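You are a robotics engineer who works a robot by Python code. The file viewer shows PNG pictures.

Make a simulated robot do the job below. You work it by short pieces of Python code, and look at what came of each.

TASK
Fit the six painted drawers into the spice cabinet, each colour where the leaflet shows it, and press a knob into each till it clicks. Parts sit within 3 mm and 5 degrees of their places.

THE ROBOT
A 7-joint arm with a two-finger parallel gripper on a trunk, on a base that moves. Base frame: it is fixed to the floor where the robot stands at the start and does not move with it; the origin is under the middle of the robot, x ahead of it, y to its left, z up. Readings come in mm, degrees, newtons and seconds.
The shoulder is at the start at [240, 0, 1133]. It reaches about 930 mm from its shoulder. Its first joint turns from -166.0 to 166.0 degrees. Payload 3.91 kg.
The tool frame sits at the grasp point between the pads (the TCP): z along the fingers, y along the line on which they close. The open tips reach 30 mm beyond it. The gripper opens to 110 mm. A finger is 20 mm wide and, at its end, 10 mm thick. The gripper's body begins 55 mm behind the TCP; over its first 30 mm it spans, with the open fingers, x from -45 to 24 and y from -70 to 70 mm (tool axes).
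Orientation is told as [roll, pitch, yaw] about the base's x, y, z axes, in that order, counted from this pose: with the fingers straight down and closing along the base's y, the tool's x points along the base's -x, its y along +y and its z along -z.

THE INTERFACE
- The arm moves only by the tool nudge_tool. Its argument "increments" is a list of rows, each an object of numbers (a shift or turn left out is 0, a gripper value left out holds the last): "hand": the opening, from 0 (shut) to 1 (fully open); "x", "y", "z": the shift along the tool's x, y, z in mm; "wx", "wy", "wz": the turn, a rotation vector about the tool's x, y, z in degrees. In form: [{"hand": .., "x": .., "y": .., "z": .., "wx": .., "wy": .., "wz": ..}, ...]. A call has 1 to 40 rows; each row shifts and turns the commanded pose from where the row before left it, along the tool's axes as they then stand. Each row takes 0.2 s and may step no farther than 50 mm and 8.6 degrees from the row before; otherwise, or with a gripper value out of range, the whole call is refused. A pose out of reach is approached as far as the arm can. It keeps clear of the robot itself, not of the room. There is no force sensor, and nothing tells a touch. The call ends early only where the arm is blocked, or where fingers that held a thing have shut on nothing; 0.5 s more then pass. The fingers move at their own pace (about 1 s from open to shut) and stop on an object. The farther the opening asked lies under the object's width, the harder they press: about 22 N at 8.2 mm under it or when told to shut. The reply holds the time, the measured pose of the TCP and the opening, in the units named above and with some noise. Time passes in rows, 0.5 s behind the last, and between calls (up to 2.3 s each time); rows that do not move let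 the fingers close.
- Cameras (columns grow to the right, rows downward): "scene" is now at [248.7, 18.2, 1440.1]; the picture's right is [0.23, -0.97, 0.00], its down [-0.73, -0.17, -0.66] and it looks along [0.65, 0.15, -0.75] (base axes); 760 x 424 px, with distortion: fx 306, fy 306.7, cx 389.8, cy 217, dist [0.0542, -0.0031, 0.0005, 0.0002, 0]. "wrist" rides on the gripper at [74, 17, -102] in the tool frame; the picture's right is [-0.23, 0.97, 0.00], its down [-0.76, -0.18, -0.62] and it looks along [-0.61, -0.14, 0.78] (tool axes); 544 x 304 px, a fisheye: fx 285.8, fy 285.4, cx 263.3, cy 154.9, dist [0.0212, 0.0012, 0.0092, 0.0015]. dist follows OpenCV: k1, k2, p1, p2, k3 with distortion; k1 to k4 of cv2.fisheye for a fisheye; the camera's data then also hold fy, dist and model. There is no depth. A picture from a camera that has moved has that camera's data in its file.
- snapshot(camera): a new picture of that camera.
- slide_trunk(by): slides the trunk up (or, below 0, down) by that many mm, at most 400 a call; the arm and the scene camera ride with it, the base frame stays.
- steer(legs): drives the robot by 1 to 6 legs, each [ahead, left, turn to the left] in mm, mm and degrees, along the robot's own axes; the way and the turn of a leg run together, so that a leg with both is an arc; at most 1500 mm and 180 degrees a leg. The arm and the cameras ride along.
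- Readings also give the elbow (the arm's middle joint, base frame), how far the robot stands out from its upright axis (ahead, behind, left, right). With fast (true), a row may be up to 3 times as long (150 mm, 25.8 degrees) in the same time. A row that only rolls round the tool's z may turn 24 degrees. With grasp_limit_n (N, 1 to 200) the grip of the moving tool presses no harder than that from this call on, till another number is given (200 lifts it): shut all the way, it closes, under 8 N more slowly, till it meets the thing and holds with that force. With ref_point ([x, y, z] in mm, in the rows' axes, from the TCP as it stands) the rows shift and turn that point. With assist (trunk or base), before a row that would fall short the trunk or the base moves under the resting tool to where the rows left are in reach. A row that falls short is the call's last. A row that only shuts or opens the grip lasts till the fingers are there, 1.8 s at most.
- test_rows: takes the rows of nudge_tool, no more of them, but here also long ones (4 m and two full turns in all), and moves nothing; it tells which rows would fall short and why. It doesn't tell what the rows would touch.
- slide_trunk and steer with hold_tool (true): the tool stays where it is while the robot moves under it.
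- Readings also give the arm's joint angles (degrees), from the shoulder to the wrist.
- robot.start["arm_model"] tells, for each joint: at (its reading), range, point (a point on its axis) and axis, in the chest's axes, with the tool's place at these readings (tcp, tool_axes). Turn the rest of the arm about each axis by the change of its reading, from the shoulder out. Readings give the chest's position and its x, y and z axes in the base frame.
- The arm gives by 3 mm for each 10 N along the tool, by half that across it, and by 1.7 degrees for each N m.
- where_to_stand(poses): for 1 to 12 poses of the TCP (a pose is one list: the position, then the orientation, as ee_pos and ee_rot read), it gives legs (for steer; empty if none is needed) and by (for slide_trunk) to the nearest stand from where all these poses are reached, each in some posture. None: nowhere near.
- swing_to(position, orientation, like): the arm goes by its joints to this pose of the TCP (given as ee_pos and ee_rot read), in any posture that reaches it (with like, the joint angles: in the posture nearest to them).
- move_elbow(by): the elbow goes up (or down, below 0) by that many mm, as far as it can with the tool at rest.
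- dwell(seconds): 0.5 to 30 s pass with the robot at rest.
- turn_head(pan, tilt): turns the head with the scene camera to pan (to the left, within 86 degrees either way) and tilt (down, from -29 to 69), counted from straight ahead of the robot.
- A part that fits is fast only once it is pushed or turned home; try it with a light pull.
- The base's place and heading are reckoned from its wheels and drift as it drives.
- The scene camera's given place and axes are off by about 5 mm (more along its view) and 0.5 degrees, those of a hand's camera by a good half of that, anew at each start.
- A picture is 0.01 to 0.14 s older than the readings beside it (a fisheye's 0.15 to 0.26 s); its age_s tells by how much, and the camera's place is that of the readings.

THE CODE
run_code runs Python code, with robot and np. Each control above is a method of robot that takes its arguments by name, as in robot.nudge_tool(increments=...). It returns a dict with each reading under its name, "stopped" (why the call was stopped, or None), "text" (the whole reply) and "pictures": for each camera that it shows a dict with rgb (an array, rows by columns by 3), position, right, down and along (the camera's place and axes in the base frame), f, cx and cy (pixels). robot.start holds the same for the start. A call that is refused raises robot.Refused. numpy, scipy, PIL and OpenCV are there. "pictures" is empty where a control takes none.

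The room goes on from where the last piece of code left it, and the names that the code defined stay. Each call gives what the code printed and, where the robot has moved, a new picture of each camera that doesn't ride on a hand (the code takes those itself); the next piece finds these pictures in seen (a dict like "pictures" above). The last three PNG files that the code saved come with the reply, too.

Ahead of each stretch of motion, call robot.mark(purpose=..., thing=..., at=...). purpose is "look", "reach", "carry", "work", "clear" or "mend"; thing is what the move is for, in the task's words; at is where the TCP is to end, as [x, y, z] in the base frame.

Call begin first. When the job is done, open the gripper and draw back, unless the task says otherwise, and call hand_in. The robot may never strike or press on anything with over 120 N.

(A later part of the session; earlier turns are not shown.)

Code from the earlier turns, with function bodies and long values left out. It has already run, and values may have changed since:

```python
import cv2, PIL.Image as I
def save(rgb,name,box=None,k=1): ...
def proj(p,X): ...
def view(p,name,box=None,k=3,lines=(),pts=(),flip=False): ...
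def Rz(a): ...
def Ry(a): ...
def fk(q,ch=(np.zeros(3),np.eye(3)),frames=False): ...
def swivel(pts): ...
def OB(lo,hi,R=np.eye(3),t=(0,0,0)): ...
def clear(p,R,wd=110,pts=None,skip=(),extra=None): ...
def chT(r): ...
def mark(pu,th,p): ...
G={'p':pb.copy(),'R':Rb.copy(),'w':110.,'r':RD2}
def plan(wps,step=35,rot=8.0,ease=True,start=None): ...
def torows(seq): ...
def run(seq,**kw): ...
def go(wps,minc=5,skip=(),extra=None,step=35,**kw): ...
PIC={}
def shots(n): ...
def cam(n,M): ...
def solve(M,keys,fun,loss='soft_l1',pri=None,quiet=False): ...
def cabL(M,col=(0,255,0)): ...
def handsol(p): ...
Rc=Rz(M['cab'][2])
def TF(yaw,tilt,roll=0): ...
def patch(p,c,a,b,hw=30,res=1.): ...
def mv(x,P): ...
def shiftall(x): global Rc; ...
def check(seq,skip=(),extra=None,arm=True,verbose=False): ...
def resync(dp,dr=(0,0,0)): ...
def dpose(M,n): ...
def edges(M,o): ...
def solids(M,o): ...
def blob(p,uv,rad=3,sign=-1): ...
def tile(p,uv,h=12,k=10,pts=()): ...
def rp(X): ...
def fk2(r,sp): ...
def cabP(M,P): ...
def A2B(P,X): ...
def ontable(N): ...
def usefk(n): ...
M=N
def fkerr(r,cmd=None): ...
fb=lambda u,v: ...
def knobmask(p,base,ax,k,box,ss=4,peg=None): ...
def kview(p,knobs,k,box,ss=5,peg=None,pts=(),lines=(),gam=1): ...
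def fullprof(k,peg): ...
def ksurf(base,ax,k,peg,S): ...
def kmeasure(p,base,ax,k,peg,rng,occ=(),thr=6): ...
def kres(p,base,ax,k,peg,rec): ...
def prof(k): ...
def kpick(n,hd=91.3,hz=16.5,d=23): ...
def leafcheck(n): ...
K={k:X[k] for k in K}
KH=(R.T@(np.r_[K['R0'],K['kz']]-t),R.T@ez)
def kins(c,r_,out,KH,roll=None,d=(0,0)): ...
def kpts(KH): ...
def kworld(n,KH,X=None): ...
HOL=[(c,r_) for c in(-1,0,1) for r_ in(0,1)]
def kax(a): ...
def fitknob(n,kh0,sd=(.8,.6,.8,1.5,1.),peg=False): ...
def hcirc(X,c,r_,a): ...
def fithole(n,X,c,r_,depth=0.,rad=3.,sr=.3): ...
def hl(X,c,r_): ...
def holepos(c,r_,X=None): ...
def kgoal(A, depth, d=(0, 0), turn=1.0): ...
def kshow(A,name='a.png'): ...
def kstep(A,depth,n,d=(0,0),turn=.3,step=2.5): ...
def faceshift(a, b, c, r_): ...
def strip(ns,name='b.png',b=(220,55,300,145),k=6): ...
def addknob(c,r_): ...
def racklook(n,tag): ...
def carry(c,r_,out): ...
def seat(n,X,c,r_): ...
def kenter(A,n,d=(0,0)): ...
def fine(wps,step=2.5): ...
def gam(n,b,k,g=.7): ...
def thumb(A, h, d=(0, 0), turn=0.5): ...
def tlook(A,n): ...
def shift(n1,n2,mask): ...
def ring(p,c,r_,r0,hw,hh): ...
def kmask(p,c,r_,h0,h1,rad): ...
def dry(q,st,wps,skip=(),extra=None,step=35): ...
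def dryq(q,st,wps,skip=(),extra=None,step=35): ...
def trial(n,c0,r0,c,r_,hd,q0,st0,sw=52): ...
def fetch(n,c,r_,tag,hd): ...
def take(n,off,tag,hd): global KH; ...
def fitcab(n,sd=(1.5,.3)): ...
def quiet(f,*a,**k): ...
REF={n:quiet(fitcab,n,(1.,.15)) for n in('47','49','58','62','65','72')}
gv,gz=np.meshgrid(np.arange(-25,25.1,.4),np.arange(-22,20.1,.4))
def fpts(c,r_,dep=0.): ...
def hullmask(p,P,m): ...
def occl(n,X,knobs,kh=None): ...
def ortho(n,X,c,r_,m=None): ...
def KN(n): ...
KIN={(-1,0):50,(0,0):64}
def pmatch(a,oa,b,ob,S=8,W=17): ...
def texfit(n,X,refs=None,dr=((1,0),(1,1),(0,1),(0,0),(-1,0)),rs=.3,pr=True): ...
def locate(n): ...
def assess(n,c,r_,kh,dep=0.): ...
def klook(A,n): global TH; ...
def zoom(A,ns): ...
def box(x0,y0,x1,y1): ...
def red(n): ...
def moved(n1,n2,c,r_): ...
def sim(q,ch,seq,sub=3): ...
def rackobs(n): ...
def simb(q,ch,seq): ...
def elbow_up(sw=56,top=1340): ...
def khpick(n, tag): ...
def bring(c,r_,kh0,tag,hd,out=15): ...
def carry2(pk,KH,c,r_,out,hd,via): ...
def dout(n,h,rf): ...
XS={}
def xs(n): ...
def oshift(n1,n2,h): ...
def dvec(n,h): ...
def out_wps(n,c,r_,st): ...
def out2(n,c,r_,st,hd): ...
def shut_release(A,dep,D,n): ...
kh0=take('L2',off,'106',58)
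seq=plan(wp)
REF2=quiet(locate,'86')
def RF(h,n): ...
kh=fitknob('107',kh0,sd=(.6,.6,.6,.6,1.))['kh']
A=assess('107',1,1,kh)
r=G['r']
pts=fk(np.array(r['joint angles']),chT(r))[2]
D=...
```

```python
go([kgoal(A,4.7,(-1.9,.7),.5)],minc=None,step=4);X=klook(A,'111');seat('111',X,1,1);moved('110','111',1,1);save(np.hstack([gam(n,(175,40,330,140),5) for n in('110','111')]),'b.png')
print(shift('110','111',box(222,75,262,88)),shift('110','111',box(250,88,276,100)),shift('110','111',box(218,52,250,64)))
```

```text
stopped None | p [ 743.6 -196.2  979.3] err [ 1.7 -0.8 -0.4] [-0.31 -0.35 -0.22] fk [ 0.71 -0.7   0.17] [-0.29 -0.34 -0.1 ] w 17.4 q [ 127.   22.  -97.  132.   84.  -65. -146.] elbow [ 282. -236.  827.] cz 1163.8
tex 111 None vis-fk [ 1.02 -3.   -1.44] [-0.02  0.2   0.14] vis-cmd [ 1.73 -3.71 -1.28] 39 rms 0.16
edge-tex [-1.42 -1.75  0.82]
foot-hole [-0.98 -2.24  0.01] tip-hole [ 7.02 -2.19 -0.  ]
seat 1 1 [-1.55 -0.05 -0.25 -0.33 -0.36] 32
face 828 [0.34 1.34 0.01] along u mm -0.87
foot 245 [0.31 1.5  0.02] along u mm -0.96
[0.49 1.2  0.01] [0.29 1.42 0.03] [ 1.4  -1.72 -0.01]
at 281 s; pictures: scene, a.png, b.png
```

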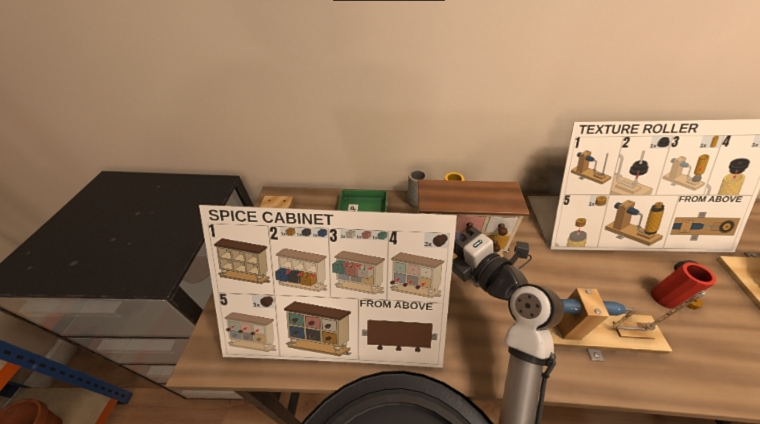

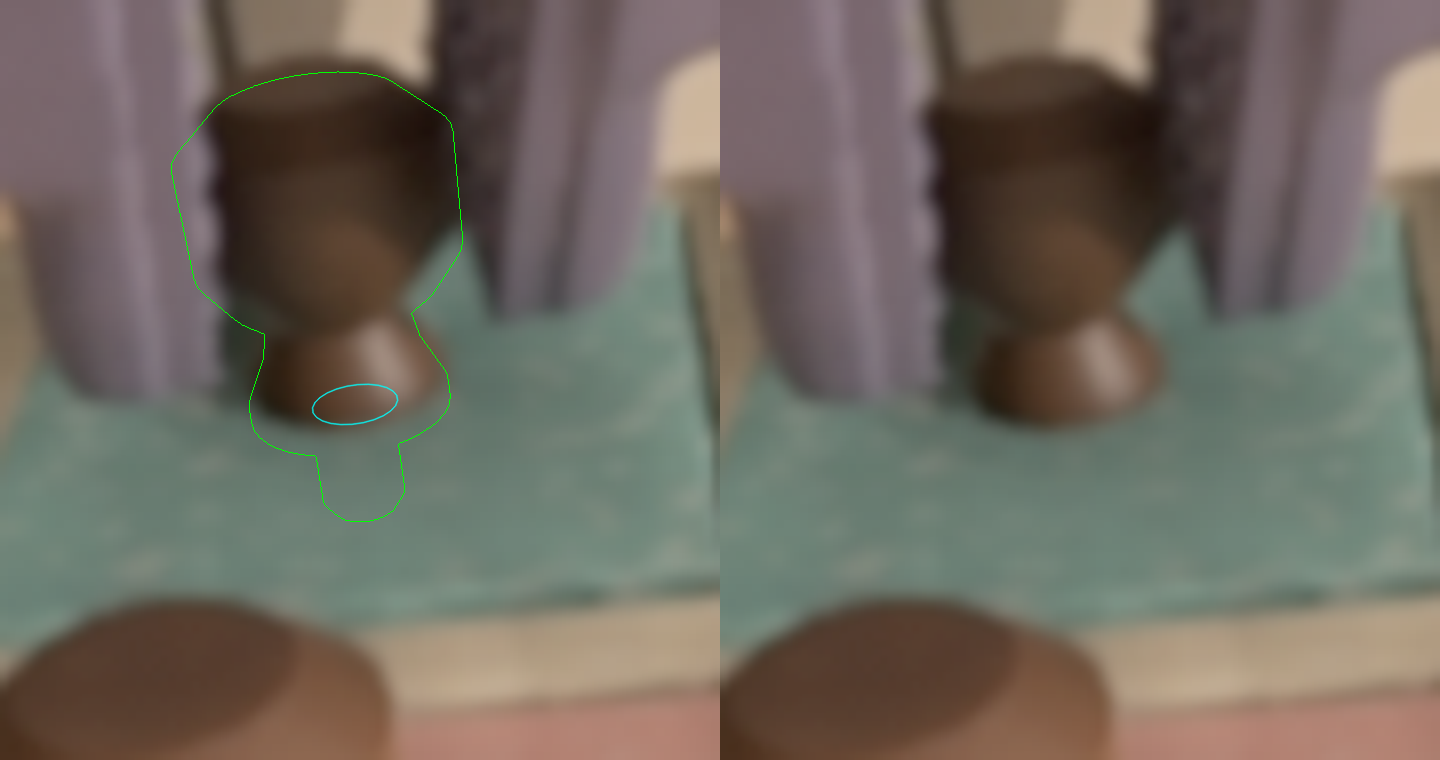

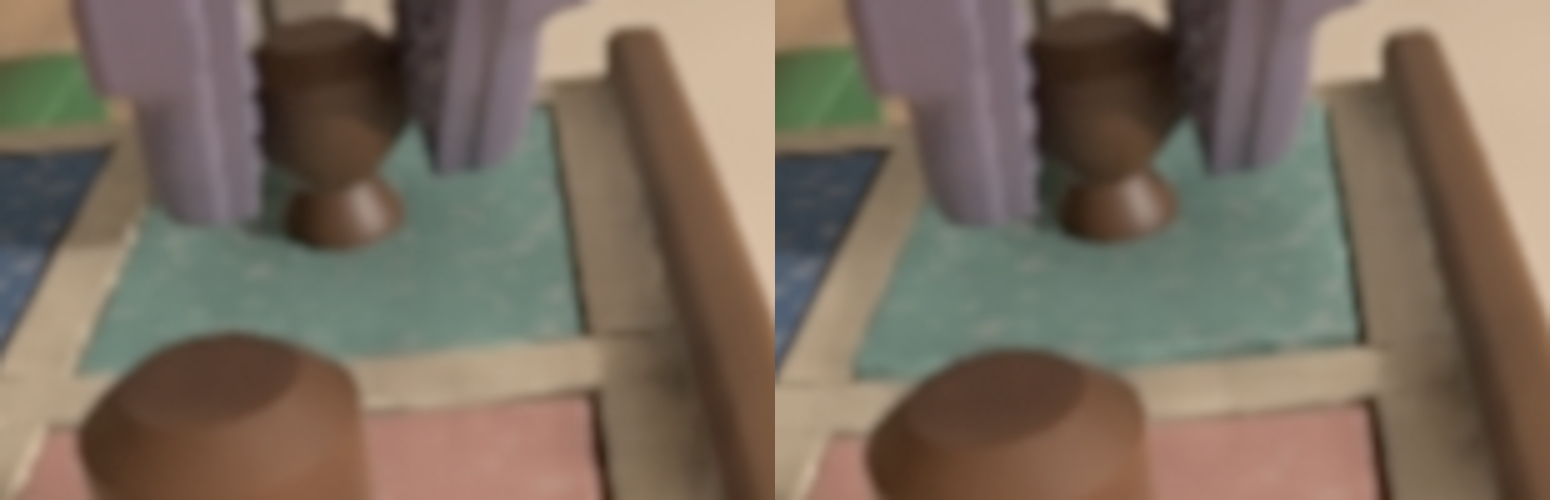

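```python
X=shut_release(A,11,(-1.8,.7),'112')
p,R=G['p'],G['R'];wp=[(p-Rc[:,0]*22+[0,-13,3.5],R,30,14),((712,-250,1022),TF(0,46,68),34),((690,-320,1050),TF(0,48,40),50),((640,-350,1085),TF(8,50,15),70)]
seq=plan(wp,30);print(robot.test_rows(increments=torows(seq))['text']);ch=chT(G['r']);PULL=0
for i,(s,q) in enumerate(zip(seq,simb(np.array(G['r']['joint angles']),ch,seq))):
    pts=fk(q,ch)[2];cl=clear(s[0],s[1],s[2],pts);print(i,s[0].round(),q.round(),'sw %.0f'%swivel(pts),pts[3].round(),[c for c in cl if c[1] in('fore','upper')][:1],cl[:3])
```

```text
stopped None | p [ 745.8 -197.1  980.2] err [-2.5 -1.9  0.5] [-0.35 -0.14  0.04] fk [-3.04 -2.19  0.48] [-0.4  -0.11 -0.  ] w 17.4 q [ 125.   22.  -95.  131.   84.  -65. -146.] elbow [ 282. -238.  829.] cz 1163.5
stopped None | p [ 746.1 -195.5  980.1] err [ 0.3 -0.3  0.4] [-0.35 -0.14  0.04] fk [ 0.8  -0.59  0.47] [-0.29 -0.12  0.06] w 29.4 q [ 125.   22.  -95.  131.   84.  -65. -146.] elbow [ 287. -238.  826.] cz 1163.4
tex 112 None vis-fk [-0.04 -2.54 -1.71] [-0.05 -0.03  0.27] vis-cmd [ 0.76 -3.13 -1.24] 37 rms 0.15
edge-tex [-0.3  -0.35  1.38]
foot-hole [ 1.79 -1.33  0.05] tip-hole [ 9.78 -1.23  0.04]
seat 1 1 [-0.36 -0.15 -0.35  2.4  -0.32] 72
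would fall short: row 12 (row 12: joint 7 at its end (1 is at the shoulder); short by 8.0 mm and 3.0 degrees; another posture of the arm reaches the last pose; with assist the robot looks for a place from which the rows are in reach)
0 [ 739. -197.  980.] [ 128.   22.  -97.  132.   85.  -65. -146.] sw 156 [ 280. -235.  828.] [(44.8, 'fore', 'handle')] [(1.2, 'fing', 'kn11'), (10.2, 'fing', 'lid'), (11.4, 'fing', 'cab')]
1 [ 728. -204.  982.] [ 132.   20.  -98.  133.   86.  -69. -147.] sw 158 [ 278. -223.  824.] [(44.3, 'fore', 'handle')] [(2.9, 'fing', 'kn11'), (20.2, 'fing', 'lid'), (22.0, 'bump', 'leaf')]
2 [ 720. -217.  990.] [ 127.   22.  -91.  132.   88.  -72. -147.] sw 156 [ 281. -238.  829.] [(45.5, 'fore', 'handle')] [(17.6, 'fing', 'kn11'), (24.3, 'fing', 'kn01'), (26.1, 'bump', 'leaf')]
3 [ 714. -240. 1014.] [ 117.   29.  -78.  131.   93.  -74. -145.] sw 151 [ 284. -285.  851.] [(60.2, 'fore', 'post')] [(14.0, 'fing', 'kn01'), (36.1, 'fing', 'lid'), (37.8, 'fing', 'cab')]
4 [ 709. -261. 1028.] [ 113.   35.  -73.  130.   95.  -75. -146.] sw 146 [ 280. -318.  873.] [(74.0, 'fore', 'post')] [(24.3, 'fing', 'kn01'), (40.9, 'fing', 'lid'), (44.1, 'fing', 'cab')]
5 [ 704. -283. 1035.] [ 112.   39.  -70.  130.   94.  -76. -149.] sw 143 [ 275. -341.  892.] [(91.3, 'fore', 'post')] [(36.1, 'fing', 'kn-11'), (43.6, 'fing', 'kn01'), (46.5, 'fing', 'lid')]
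6 [ 698. -303. 1042.] [ 112.   43.  -68.  130.   93.  -77. -152.] sw 141 [ 268. -358.  909.] [(108.8, 'fore', 'post')] [(40.9, 'fing', 'kn-11'), (52.7, 'fing', 'lid'), (55.9, 'fing', 'cab')]
7 [ 691. -319. 1049.] [ 112.   46.  -67.  131.   91.  -78. -154.] sw 138 [ 261. -371.  925.] [(127.9, 'fore', 'post')] [(53.4, 'fing', 'kn-11'), (60.4, 'fing', 'lid'), (63.7, 'fing', 'cab')]
8 [ 680. -330. 1058.] [ 113.   49.  -65.  132.   91.  -79. -159.] sw 137 [ 253. -379.  936.] [(145.4, 'fore', 'post')] [(71.0, 'fing', 'lid'), (71.9, 'fing', 'kn-11'), (74.2, 'fing', 'cab')]
9 [ 666. -340. 1068.] [ 115.   50.  -64.  133.   91.  -81. -165.] sw 136 [ 242. -384.  946.] [(165.1, 'fore', 'post')] [(85.0, 'fing', 'handle'), (86.1, 'fing', 'post'), (87.0, 'fing', 'lid')]
10 [ 649. -348. 1079.] [ 117.   52.  -62.  135.   91.  -82. -170.] sw 136 [ 230. -386.  954.] [(186.6, 'fore', 'post')] [(88.4, 'fing', 'post'), (89.2, 'fing', 'handle'), (105.1, 'fing', 'leaf')]
11 [ 640. -350. 1085.] [ 118.   52.  -61.  136.   91.  -83. -173.] sw 136 [ 223. -386.  958.] [(197.8, 'fore', 'post')] [(90.3, 'fing', 'post'), (92.6, 'fing', 'handle'), (107.4, 'fing', 'leaf')]
at 283 s; pictures: scene, a.png
```

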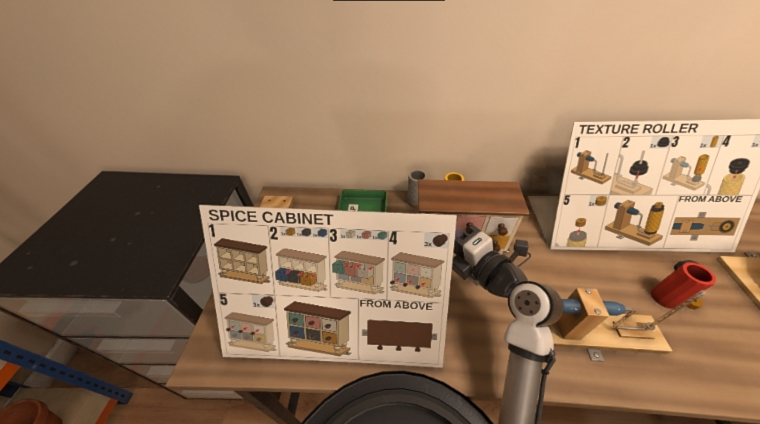

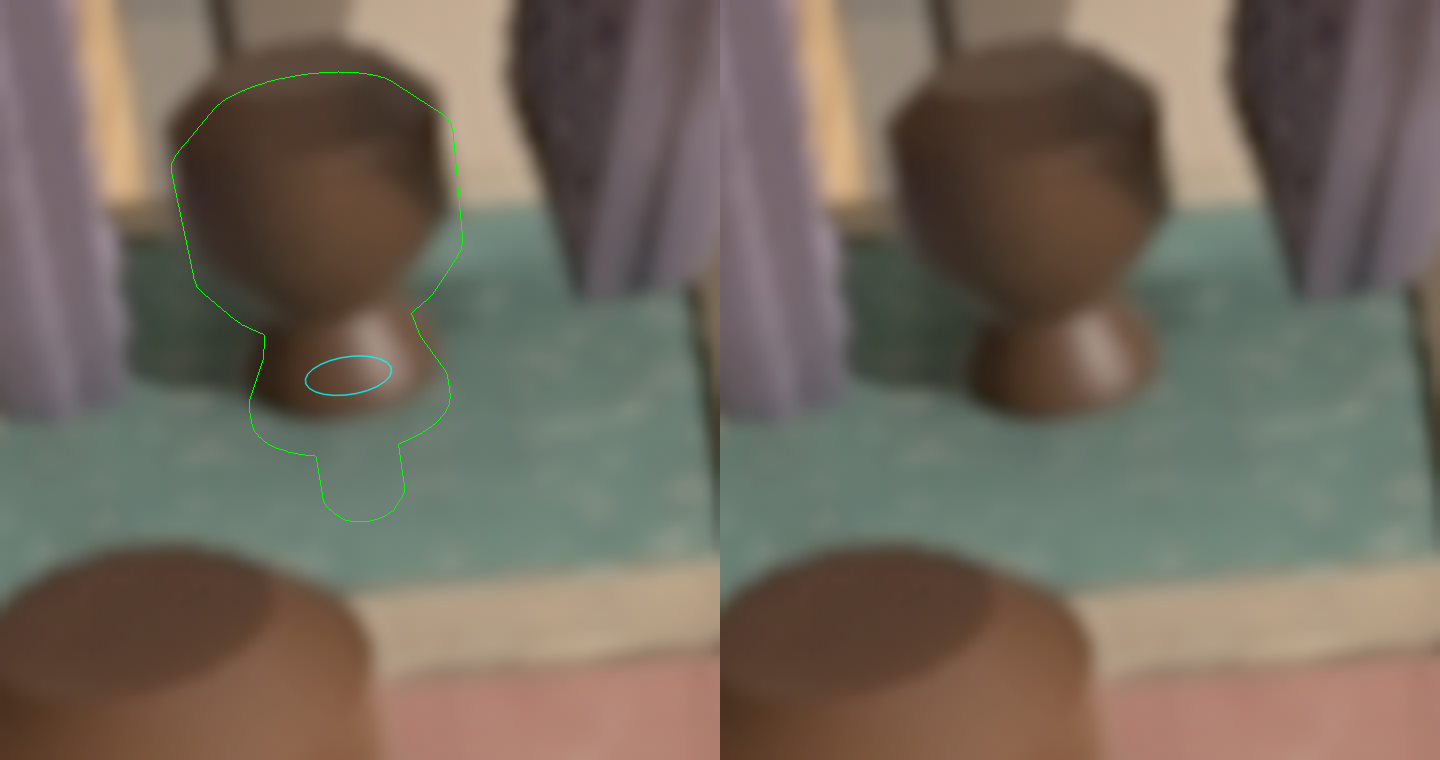

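```python
wp=[(p-Rc[:,0]*22+[0,-13,3.5],R,30,14),((712,-248,1026),TF(0,46,68),32),((692,-305,1052),TF(0,46,52),55),((645,-335,1080),TF(5,46,45),85)]
PULL=.1;mark('clear','spice cabinet',np.array(wp[-1][0],float));go(wp,minc=8,skip=[('fing','cab'),('fing','kn11'),('fing','lid')],step=30);shots('113');usefk('113');leafcheck('113')
X=locate('113')
for h in HOL: seat('113',X,*h)
save(gam('113',(0,0,544,304),2.8,.8),'a.png');view(cam('s113',M),'b.png',(190,160,560,380),4);
```

```text
10 rows; clearance [(15.5, 3, 'fing', 'kn01'), (21.9, 1, 'bump', 'leaf'), (22.2, 1, 'body', 'leaf'), (23.2, 0, 'fing', 'kn10'), (32.0, 0, 'cam', 'kn-11')] q [ 117.   47.  -62.  129.  105.  -82. -159.] sw 140
stopped None | p [ 645.1 -336.  1079.9] err [ 0.1 -1.  -0.1] [-0.21 -0.14 -0.21] fk [-0.23 -0.85 -0.31] [-0.11 -0.21 -0.1 ] w 85.6 q [ 117.   48.  -62.  129.  105.  -82. -160.] elbow [ 232. -373.  934.] cz 1163.0
leaflet shift [(np.float64(-0.2), np.float64(0.1)), (np.float64(-0.3), np.float64(0.0)), (np.float64(-0.2), np.float64(0.1))]
tex 113 None vis-fk [ 0.66 -0.84 -0.88] [-0.11 -0.04 -0.14] vis-cmd [ 0.43 -1.69 -1.19] 44 rms 0.13
edge-tex [ 1.15  0.37 -0.75]
seat -1 0 [-0.95 -0.37 -0.14  4.04 -0.17] 48
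seat -1 1 [-0.78 -0.33 -0.17  2.45  0.55] 48
seat 0 0 [-0.6  -0.09 -0.05  1.28  1.52] 40
seat 0 1 [-0.2  -0.11 -0.12  1.2   0.55] 47
seat 1 0 [-0.22 -0.02 -0.02  1.4   0.1 ] 37
seat 1 1 [-0.23 -0.08 -0.1   1.34  1.45] 43
at 285 s; pictures: scene, a.png, b.png
```

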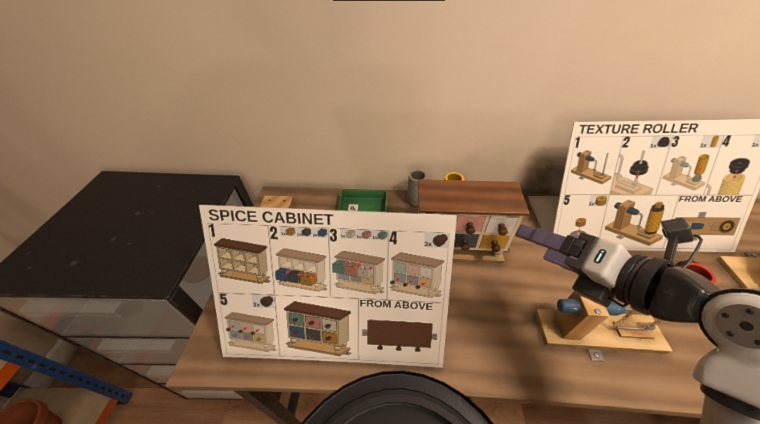

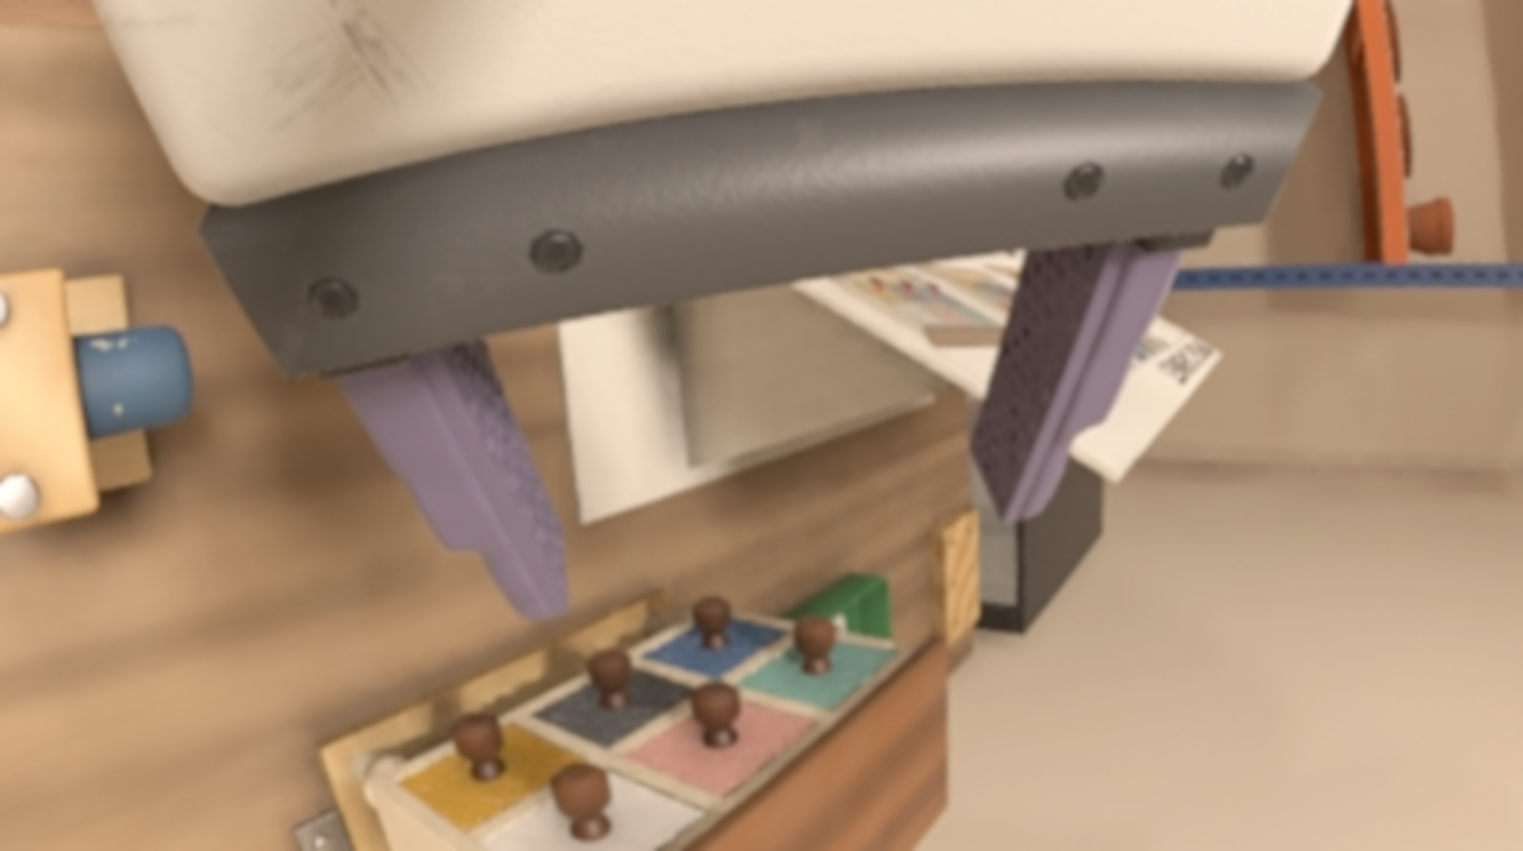

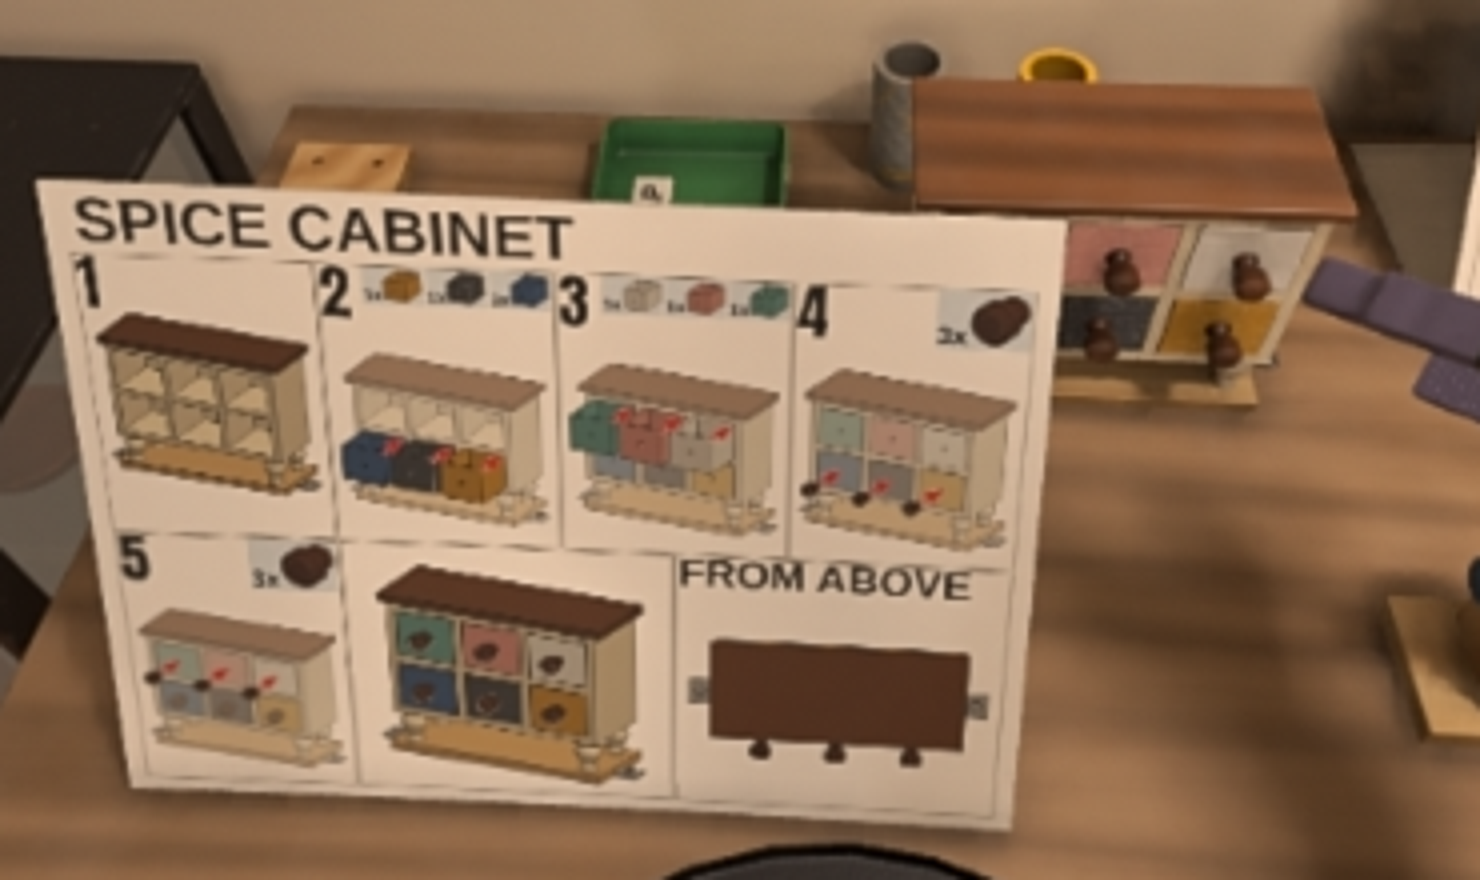

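```python
XE={}
def xe(n):
    if n not in XE: XE[n]=quiet(fitcab,n,(1.,.15))
    return XE[n]
def mseat(h,ns,xf):
    Y={'s':np.zeros(5)};b=lambda Y:holepos(*h)+Rc@Y['s'][:3];a=lambda Y:Rc@Rz(Y['s'][3])@Ry(Y['s'][4])@[-1.,0,0];ps=[cam('w'+n,xf(n)) for n in ns]
    for rg in(3,1.5,1.2):
        rcs=[kmeasure(p,b(Y),a(Y),K['k'],None,rg,handsol(PIC['w'+n])+[OB((-25,-10,-10),(0,10,10),Rc,holepos(*g)) for g in KN(n) if g!=h]) for p,n in zip(ps,ns)]
        Y=solve(Y,['s'],lambda Y:np.concatenate([kres(p,b(Y),a(Y),K['k'],None,rc) for p,rc in zip(ps,rcs) if len(rc)]),'c',pri={'s':(np.zeros(5),np.array([3,2,.3,5,5]))},quiet=True)
    print(h,Y['s'],[len(r) for r in rcs])
mseat((-1,0),['55','58','66','72','99','104'],xe)
mseat((0,0),['72','89','96','99','104'],xe)
mseat((-1,1),['96','99','100','104'],xe)
mseat((0,1),['104'],xe)
mseat((1,0),['89','96','104'],xe)
for n in('47','58','66','72','99','104'): XS[n]=xe(n)
for n in('58','66','72','99','104'): print(n,oshift('47',n,(-1,0)),dvec(n,(-1,0)))
ims=[]
for n,h in(('66',(-1,0)),('72',(0,0)),('104',(-1,1)),('104',(0,1))):
    q=cam('w'+n,xe(n));c0=proj(q,holepos(*h)-Rc[:,0]*10)[0].round().astype(int);q['rgb']=(255*(q['rgb']/255.)**.7).astype('uint8');ims.append(view(q,None,(c0[0]-27,c0[1]-36,c0[0]+27,c0[1]+36),7,flip=True))
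save(np.hstack(ims),'a.png')
```

```text
(-1, 0) [-0.48 -0.57 -0.06  1.99  0.17] [81, 101, 113, 93, 58, 45]
(0, 0) [ 0.13 -0.1  -0.28 -0.98 -0.22] [45, 30, 0, 15, 0]
(-1, 1) [-0.05 -0.32  0.37  0.23  0.09] [62, 103, 107, 110]
(0, 1) [ 0.04 -0.34 -0.05  0.75  1.45] [73]
(1, 0) [-0.41 -0.47 -0.05  1.29  3.09] [56, 57, 19]
58 (array([-0.73, -0.04]), np.float64(0.8985650314718422), 3833) [ 0.13 -1.39]
66 (array([-0.63,  0.05]), np.float64(0.8820740090263487), 5650) [ 0.14 -1.77]
72 (array([-0.82, -0.05]), np.float64(0.9035347747983239), 3075) [ 0.09 -1.33]
99 (array([-0.23,  0.63]), np.float64(0.5955598845790696), 3053) [ 0.12 -2.03]
104 (array([-0.42,  1.11]), np.float64(0.7072304546810926), 2242) [ 0.14 -2.64]
at 285 s; pictures: a.png
```

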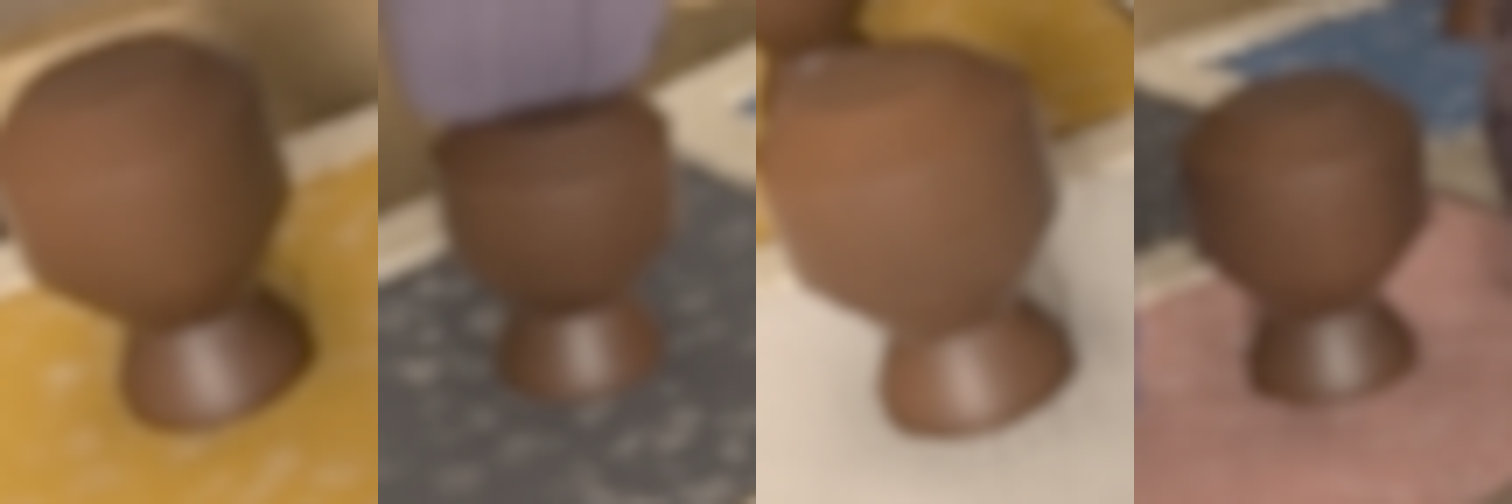

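```python
for n,h in(('51',(-1,0)),('52',(-1,0)),('54',(-1,0)),('55',(-1,0)),('65',(0,0)),('66',(0,0)),('68',(0,0)),('72',(0,0)),('94',(-1,1)),('96',(-1,1)),('102',(0,1)),('104',(0,1))):
    print(n,end=' ');seat(n,xe(n),*h)
    print('   tex',end=' ');seat(n,quiet(locate,n),*h)
moved('51','52',-1,0);moved('52','53',-1,0);moved('53','54',-1,0)
```

```text
51 seat -1 0 [ 0.03  0.02  0.    0.5  -0.44] 22
   tex seat -1 0 [-0.4   0.01  0.    0.83 -0.35] 22
52 seat -1 0 [ 0.05  0.05  0.03 -0.11  1.62] 23
   tex seat -1 0 [-0.18  0.03  0.01  0.87 -0.07] 23
54 seat -1 0 [-0.13  0.22  0.03 -1.01 -0.78] 26
   tex seat -1 0 [-0.36  0.25  0.04  0.35 -0.97] 27
55 seat -1 0 [-0.39 -0.48 -0.08  2.12  0.34] 83
   tex seat -1 0 [-0.65 -0.58 -0.07  2.24  0.92] 83
65 seat 0 0 [-0.32  0.13  0.05 -3.9  -4.61] 29
   tex seat 0 0 [-0.36  0.17  0.08 -2.73 -3.75] 29
66 seat 0 0 [-0.33  0.17  0.08 -1.44  0.28] 21
   tex seat 0 0 [-0.42  0.15  0.1   0.14  2.13] 24
68 seat 0 0 [-0.42  0.09  0.02 -2.82 -8.31] 26
   tex seat 0 0 [-0.45  0.06 -0.01 -2.71 -7.75] 29
72 seat 0 0 [-0.28 -0.28 -0.19 -0.12  0.24] 54
   tex seat 0 0 [-0.23 -0.28 -0.19 -0.64 -0.59] 54
94 seat -1 1 [-0.24 -0.04  0.03  1.12  2.5 ] 27
   tex seat -1 1 [-0.69 -0.17  0.03  2.55  3.5 ] 29
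96 seat -1 1 [-0.48 -0.79  0.01  0.97  2.64] 93
   tex seat -1 1 [-0.62 -0.7   0.03  0.69  2.3 ] 94
102 seat 0 1 [-0.09  0.08  0.05  0.24  0.86] 34
   tex seat 0 1 [-0.34 -0.13 -0.07  0.8   1.18] 32
104 seat 0 1 [-0.   -0.36 -0.23  1.01  1.36] 75
   tex seat 0 1 [-0.32 -0.4  -0.23  1.1   1.45] 73
face 920 [0.04 2.23 0.09] along u mm -1.36
foot 268 [0.27 2.27 0.08] along u mm -1.40
face 786 [-0.35  1.64  0.03] along u mm -0.97
foot 256 [ 0.42  2.01 -0.01] along u mm -1.25
face 722 [ 0.07 -0.24 -0.03] along u mm 0.14
foot 258 [-0.01 -0.03 -0.01] along u mm 0.02
at 285 s; pictures: none, as the robot has not moved
```

```python
h=(-1,0)
for n in('48','49','55','58','62','66','68','72'):
    XS[n]=xe(n);p=cam('w'+n,xs(n));o=[]
    for i,j,dv,dz,s in pmatch(*ortho('47',xs('47'),*h,occl('47',xs('47'),[])),*ortho(n,xs(n),*h,occl(n,xs(n),KN(n))),S=8,W=13):
        d=Rc.T@(fpts(*h)[i,j]-p['position']);o.append((gv[i,j],dz/(d[2]/d[0]),s))
    o=np.array(o)
    if len(o)>3: c=np.polyfit(o[:,0],o[:,1],1);print(n,len(o),'yaw change %.2f deg, out %.2f'%(np.degrees(c[0]),c[1]))
print([k for k in PIC if k[0]=='s'][:8])
save(np.vstack([np.array(I.fromarray(robot.start['pictures']['scene']['rgb']).resize((1140,636))),np.array(I.fromarray(PIC['s105']['rgb']).resize((1140,636)))]),'a.png')
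```

```text
48 11 yaw change 0.02 deg, out -0.25
49 6 yaw change 0.08 deg, out -0.27
55 4 yaw change 1.17 deg, out -0.03
58 7 yaw change 0.84 deg, out 0.02
62 8 yaw change 0.94 deg, out -0.00
66 10 yaw change 0.93 deg, out -0.00
68 10 yaw change 0.84 deg, out 0.02
72 5 yaw change 0.85 deg, out 0.03
['s2', 's3', 's1', 's4', 's4b', 's5', 's6', 's7']
at 285 s; pictures: a.png
```

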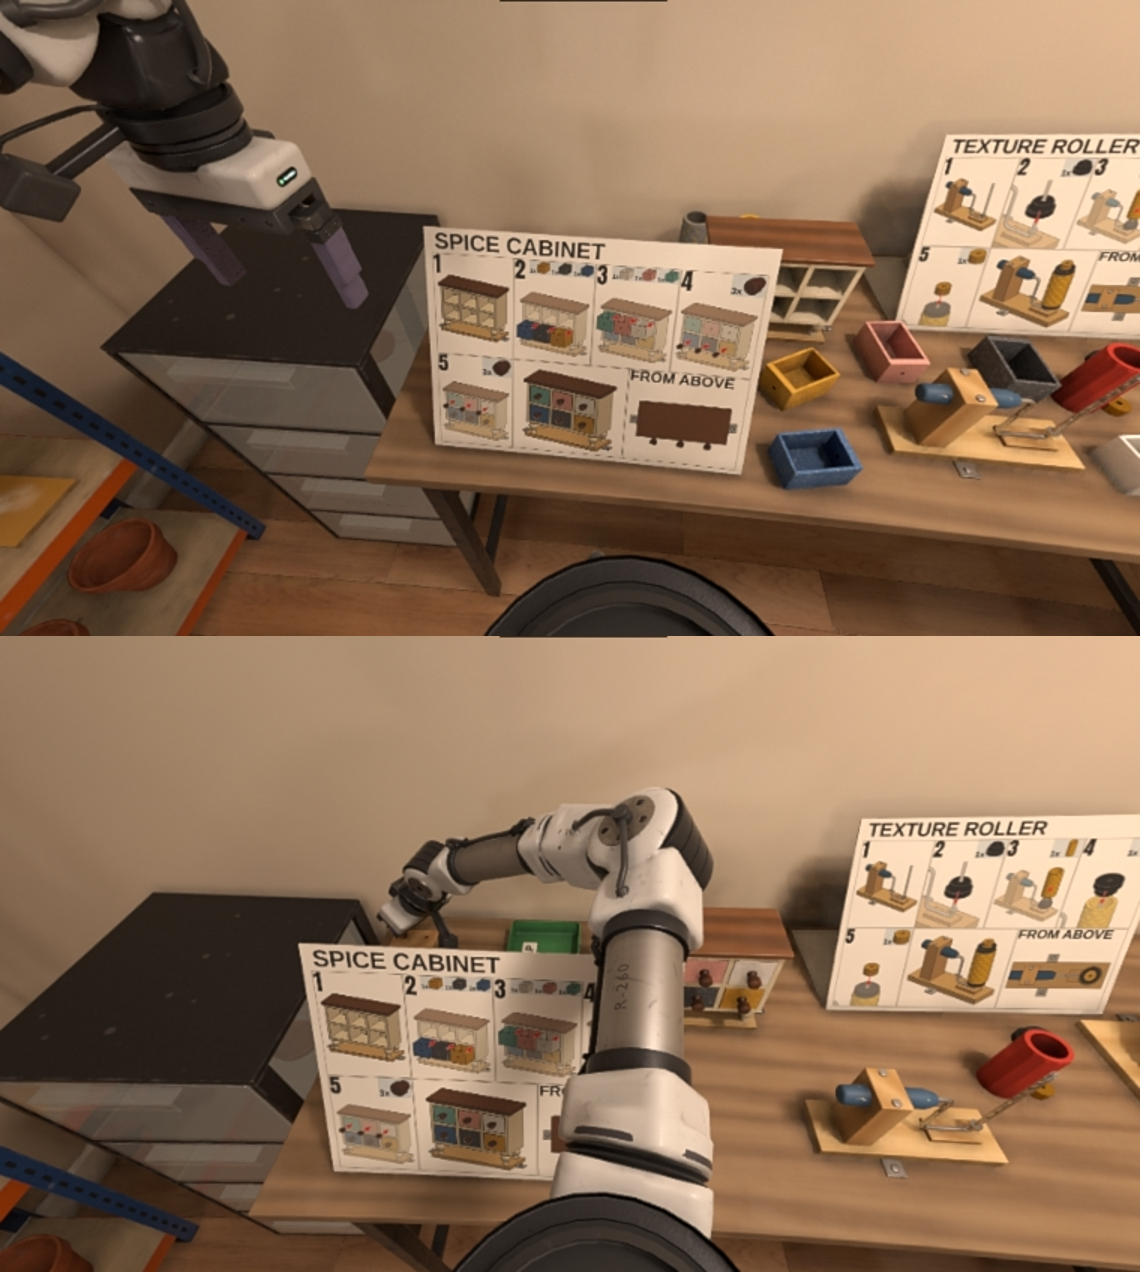

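Request:
hand_in()

```text
Handed in.
```

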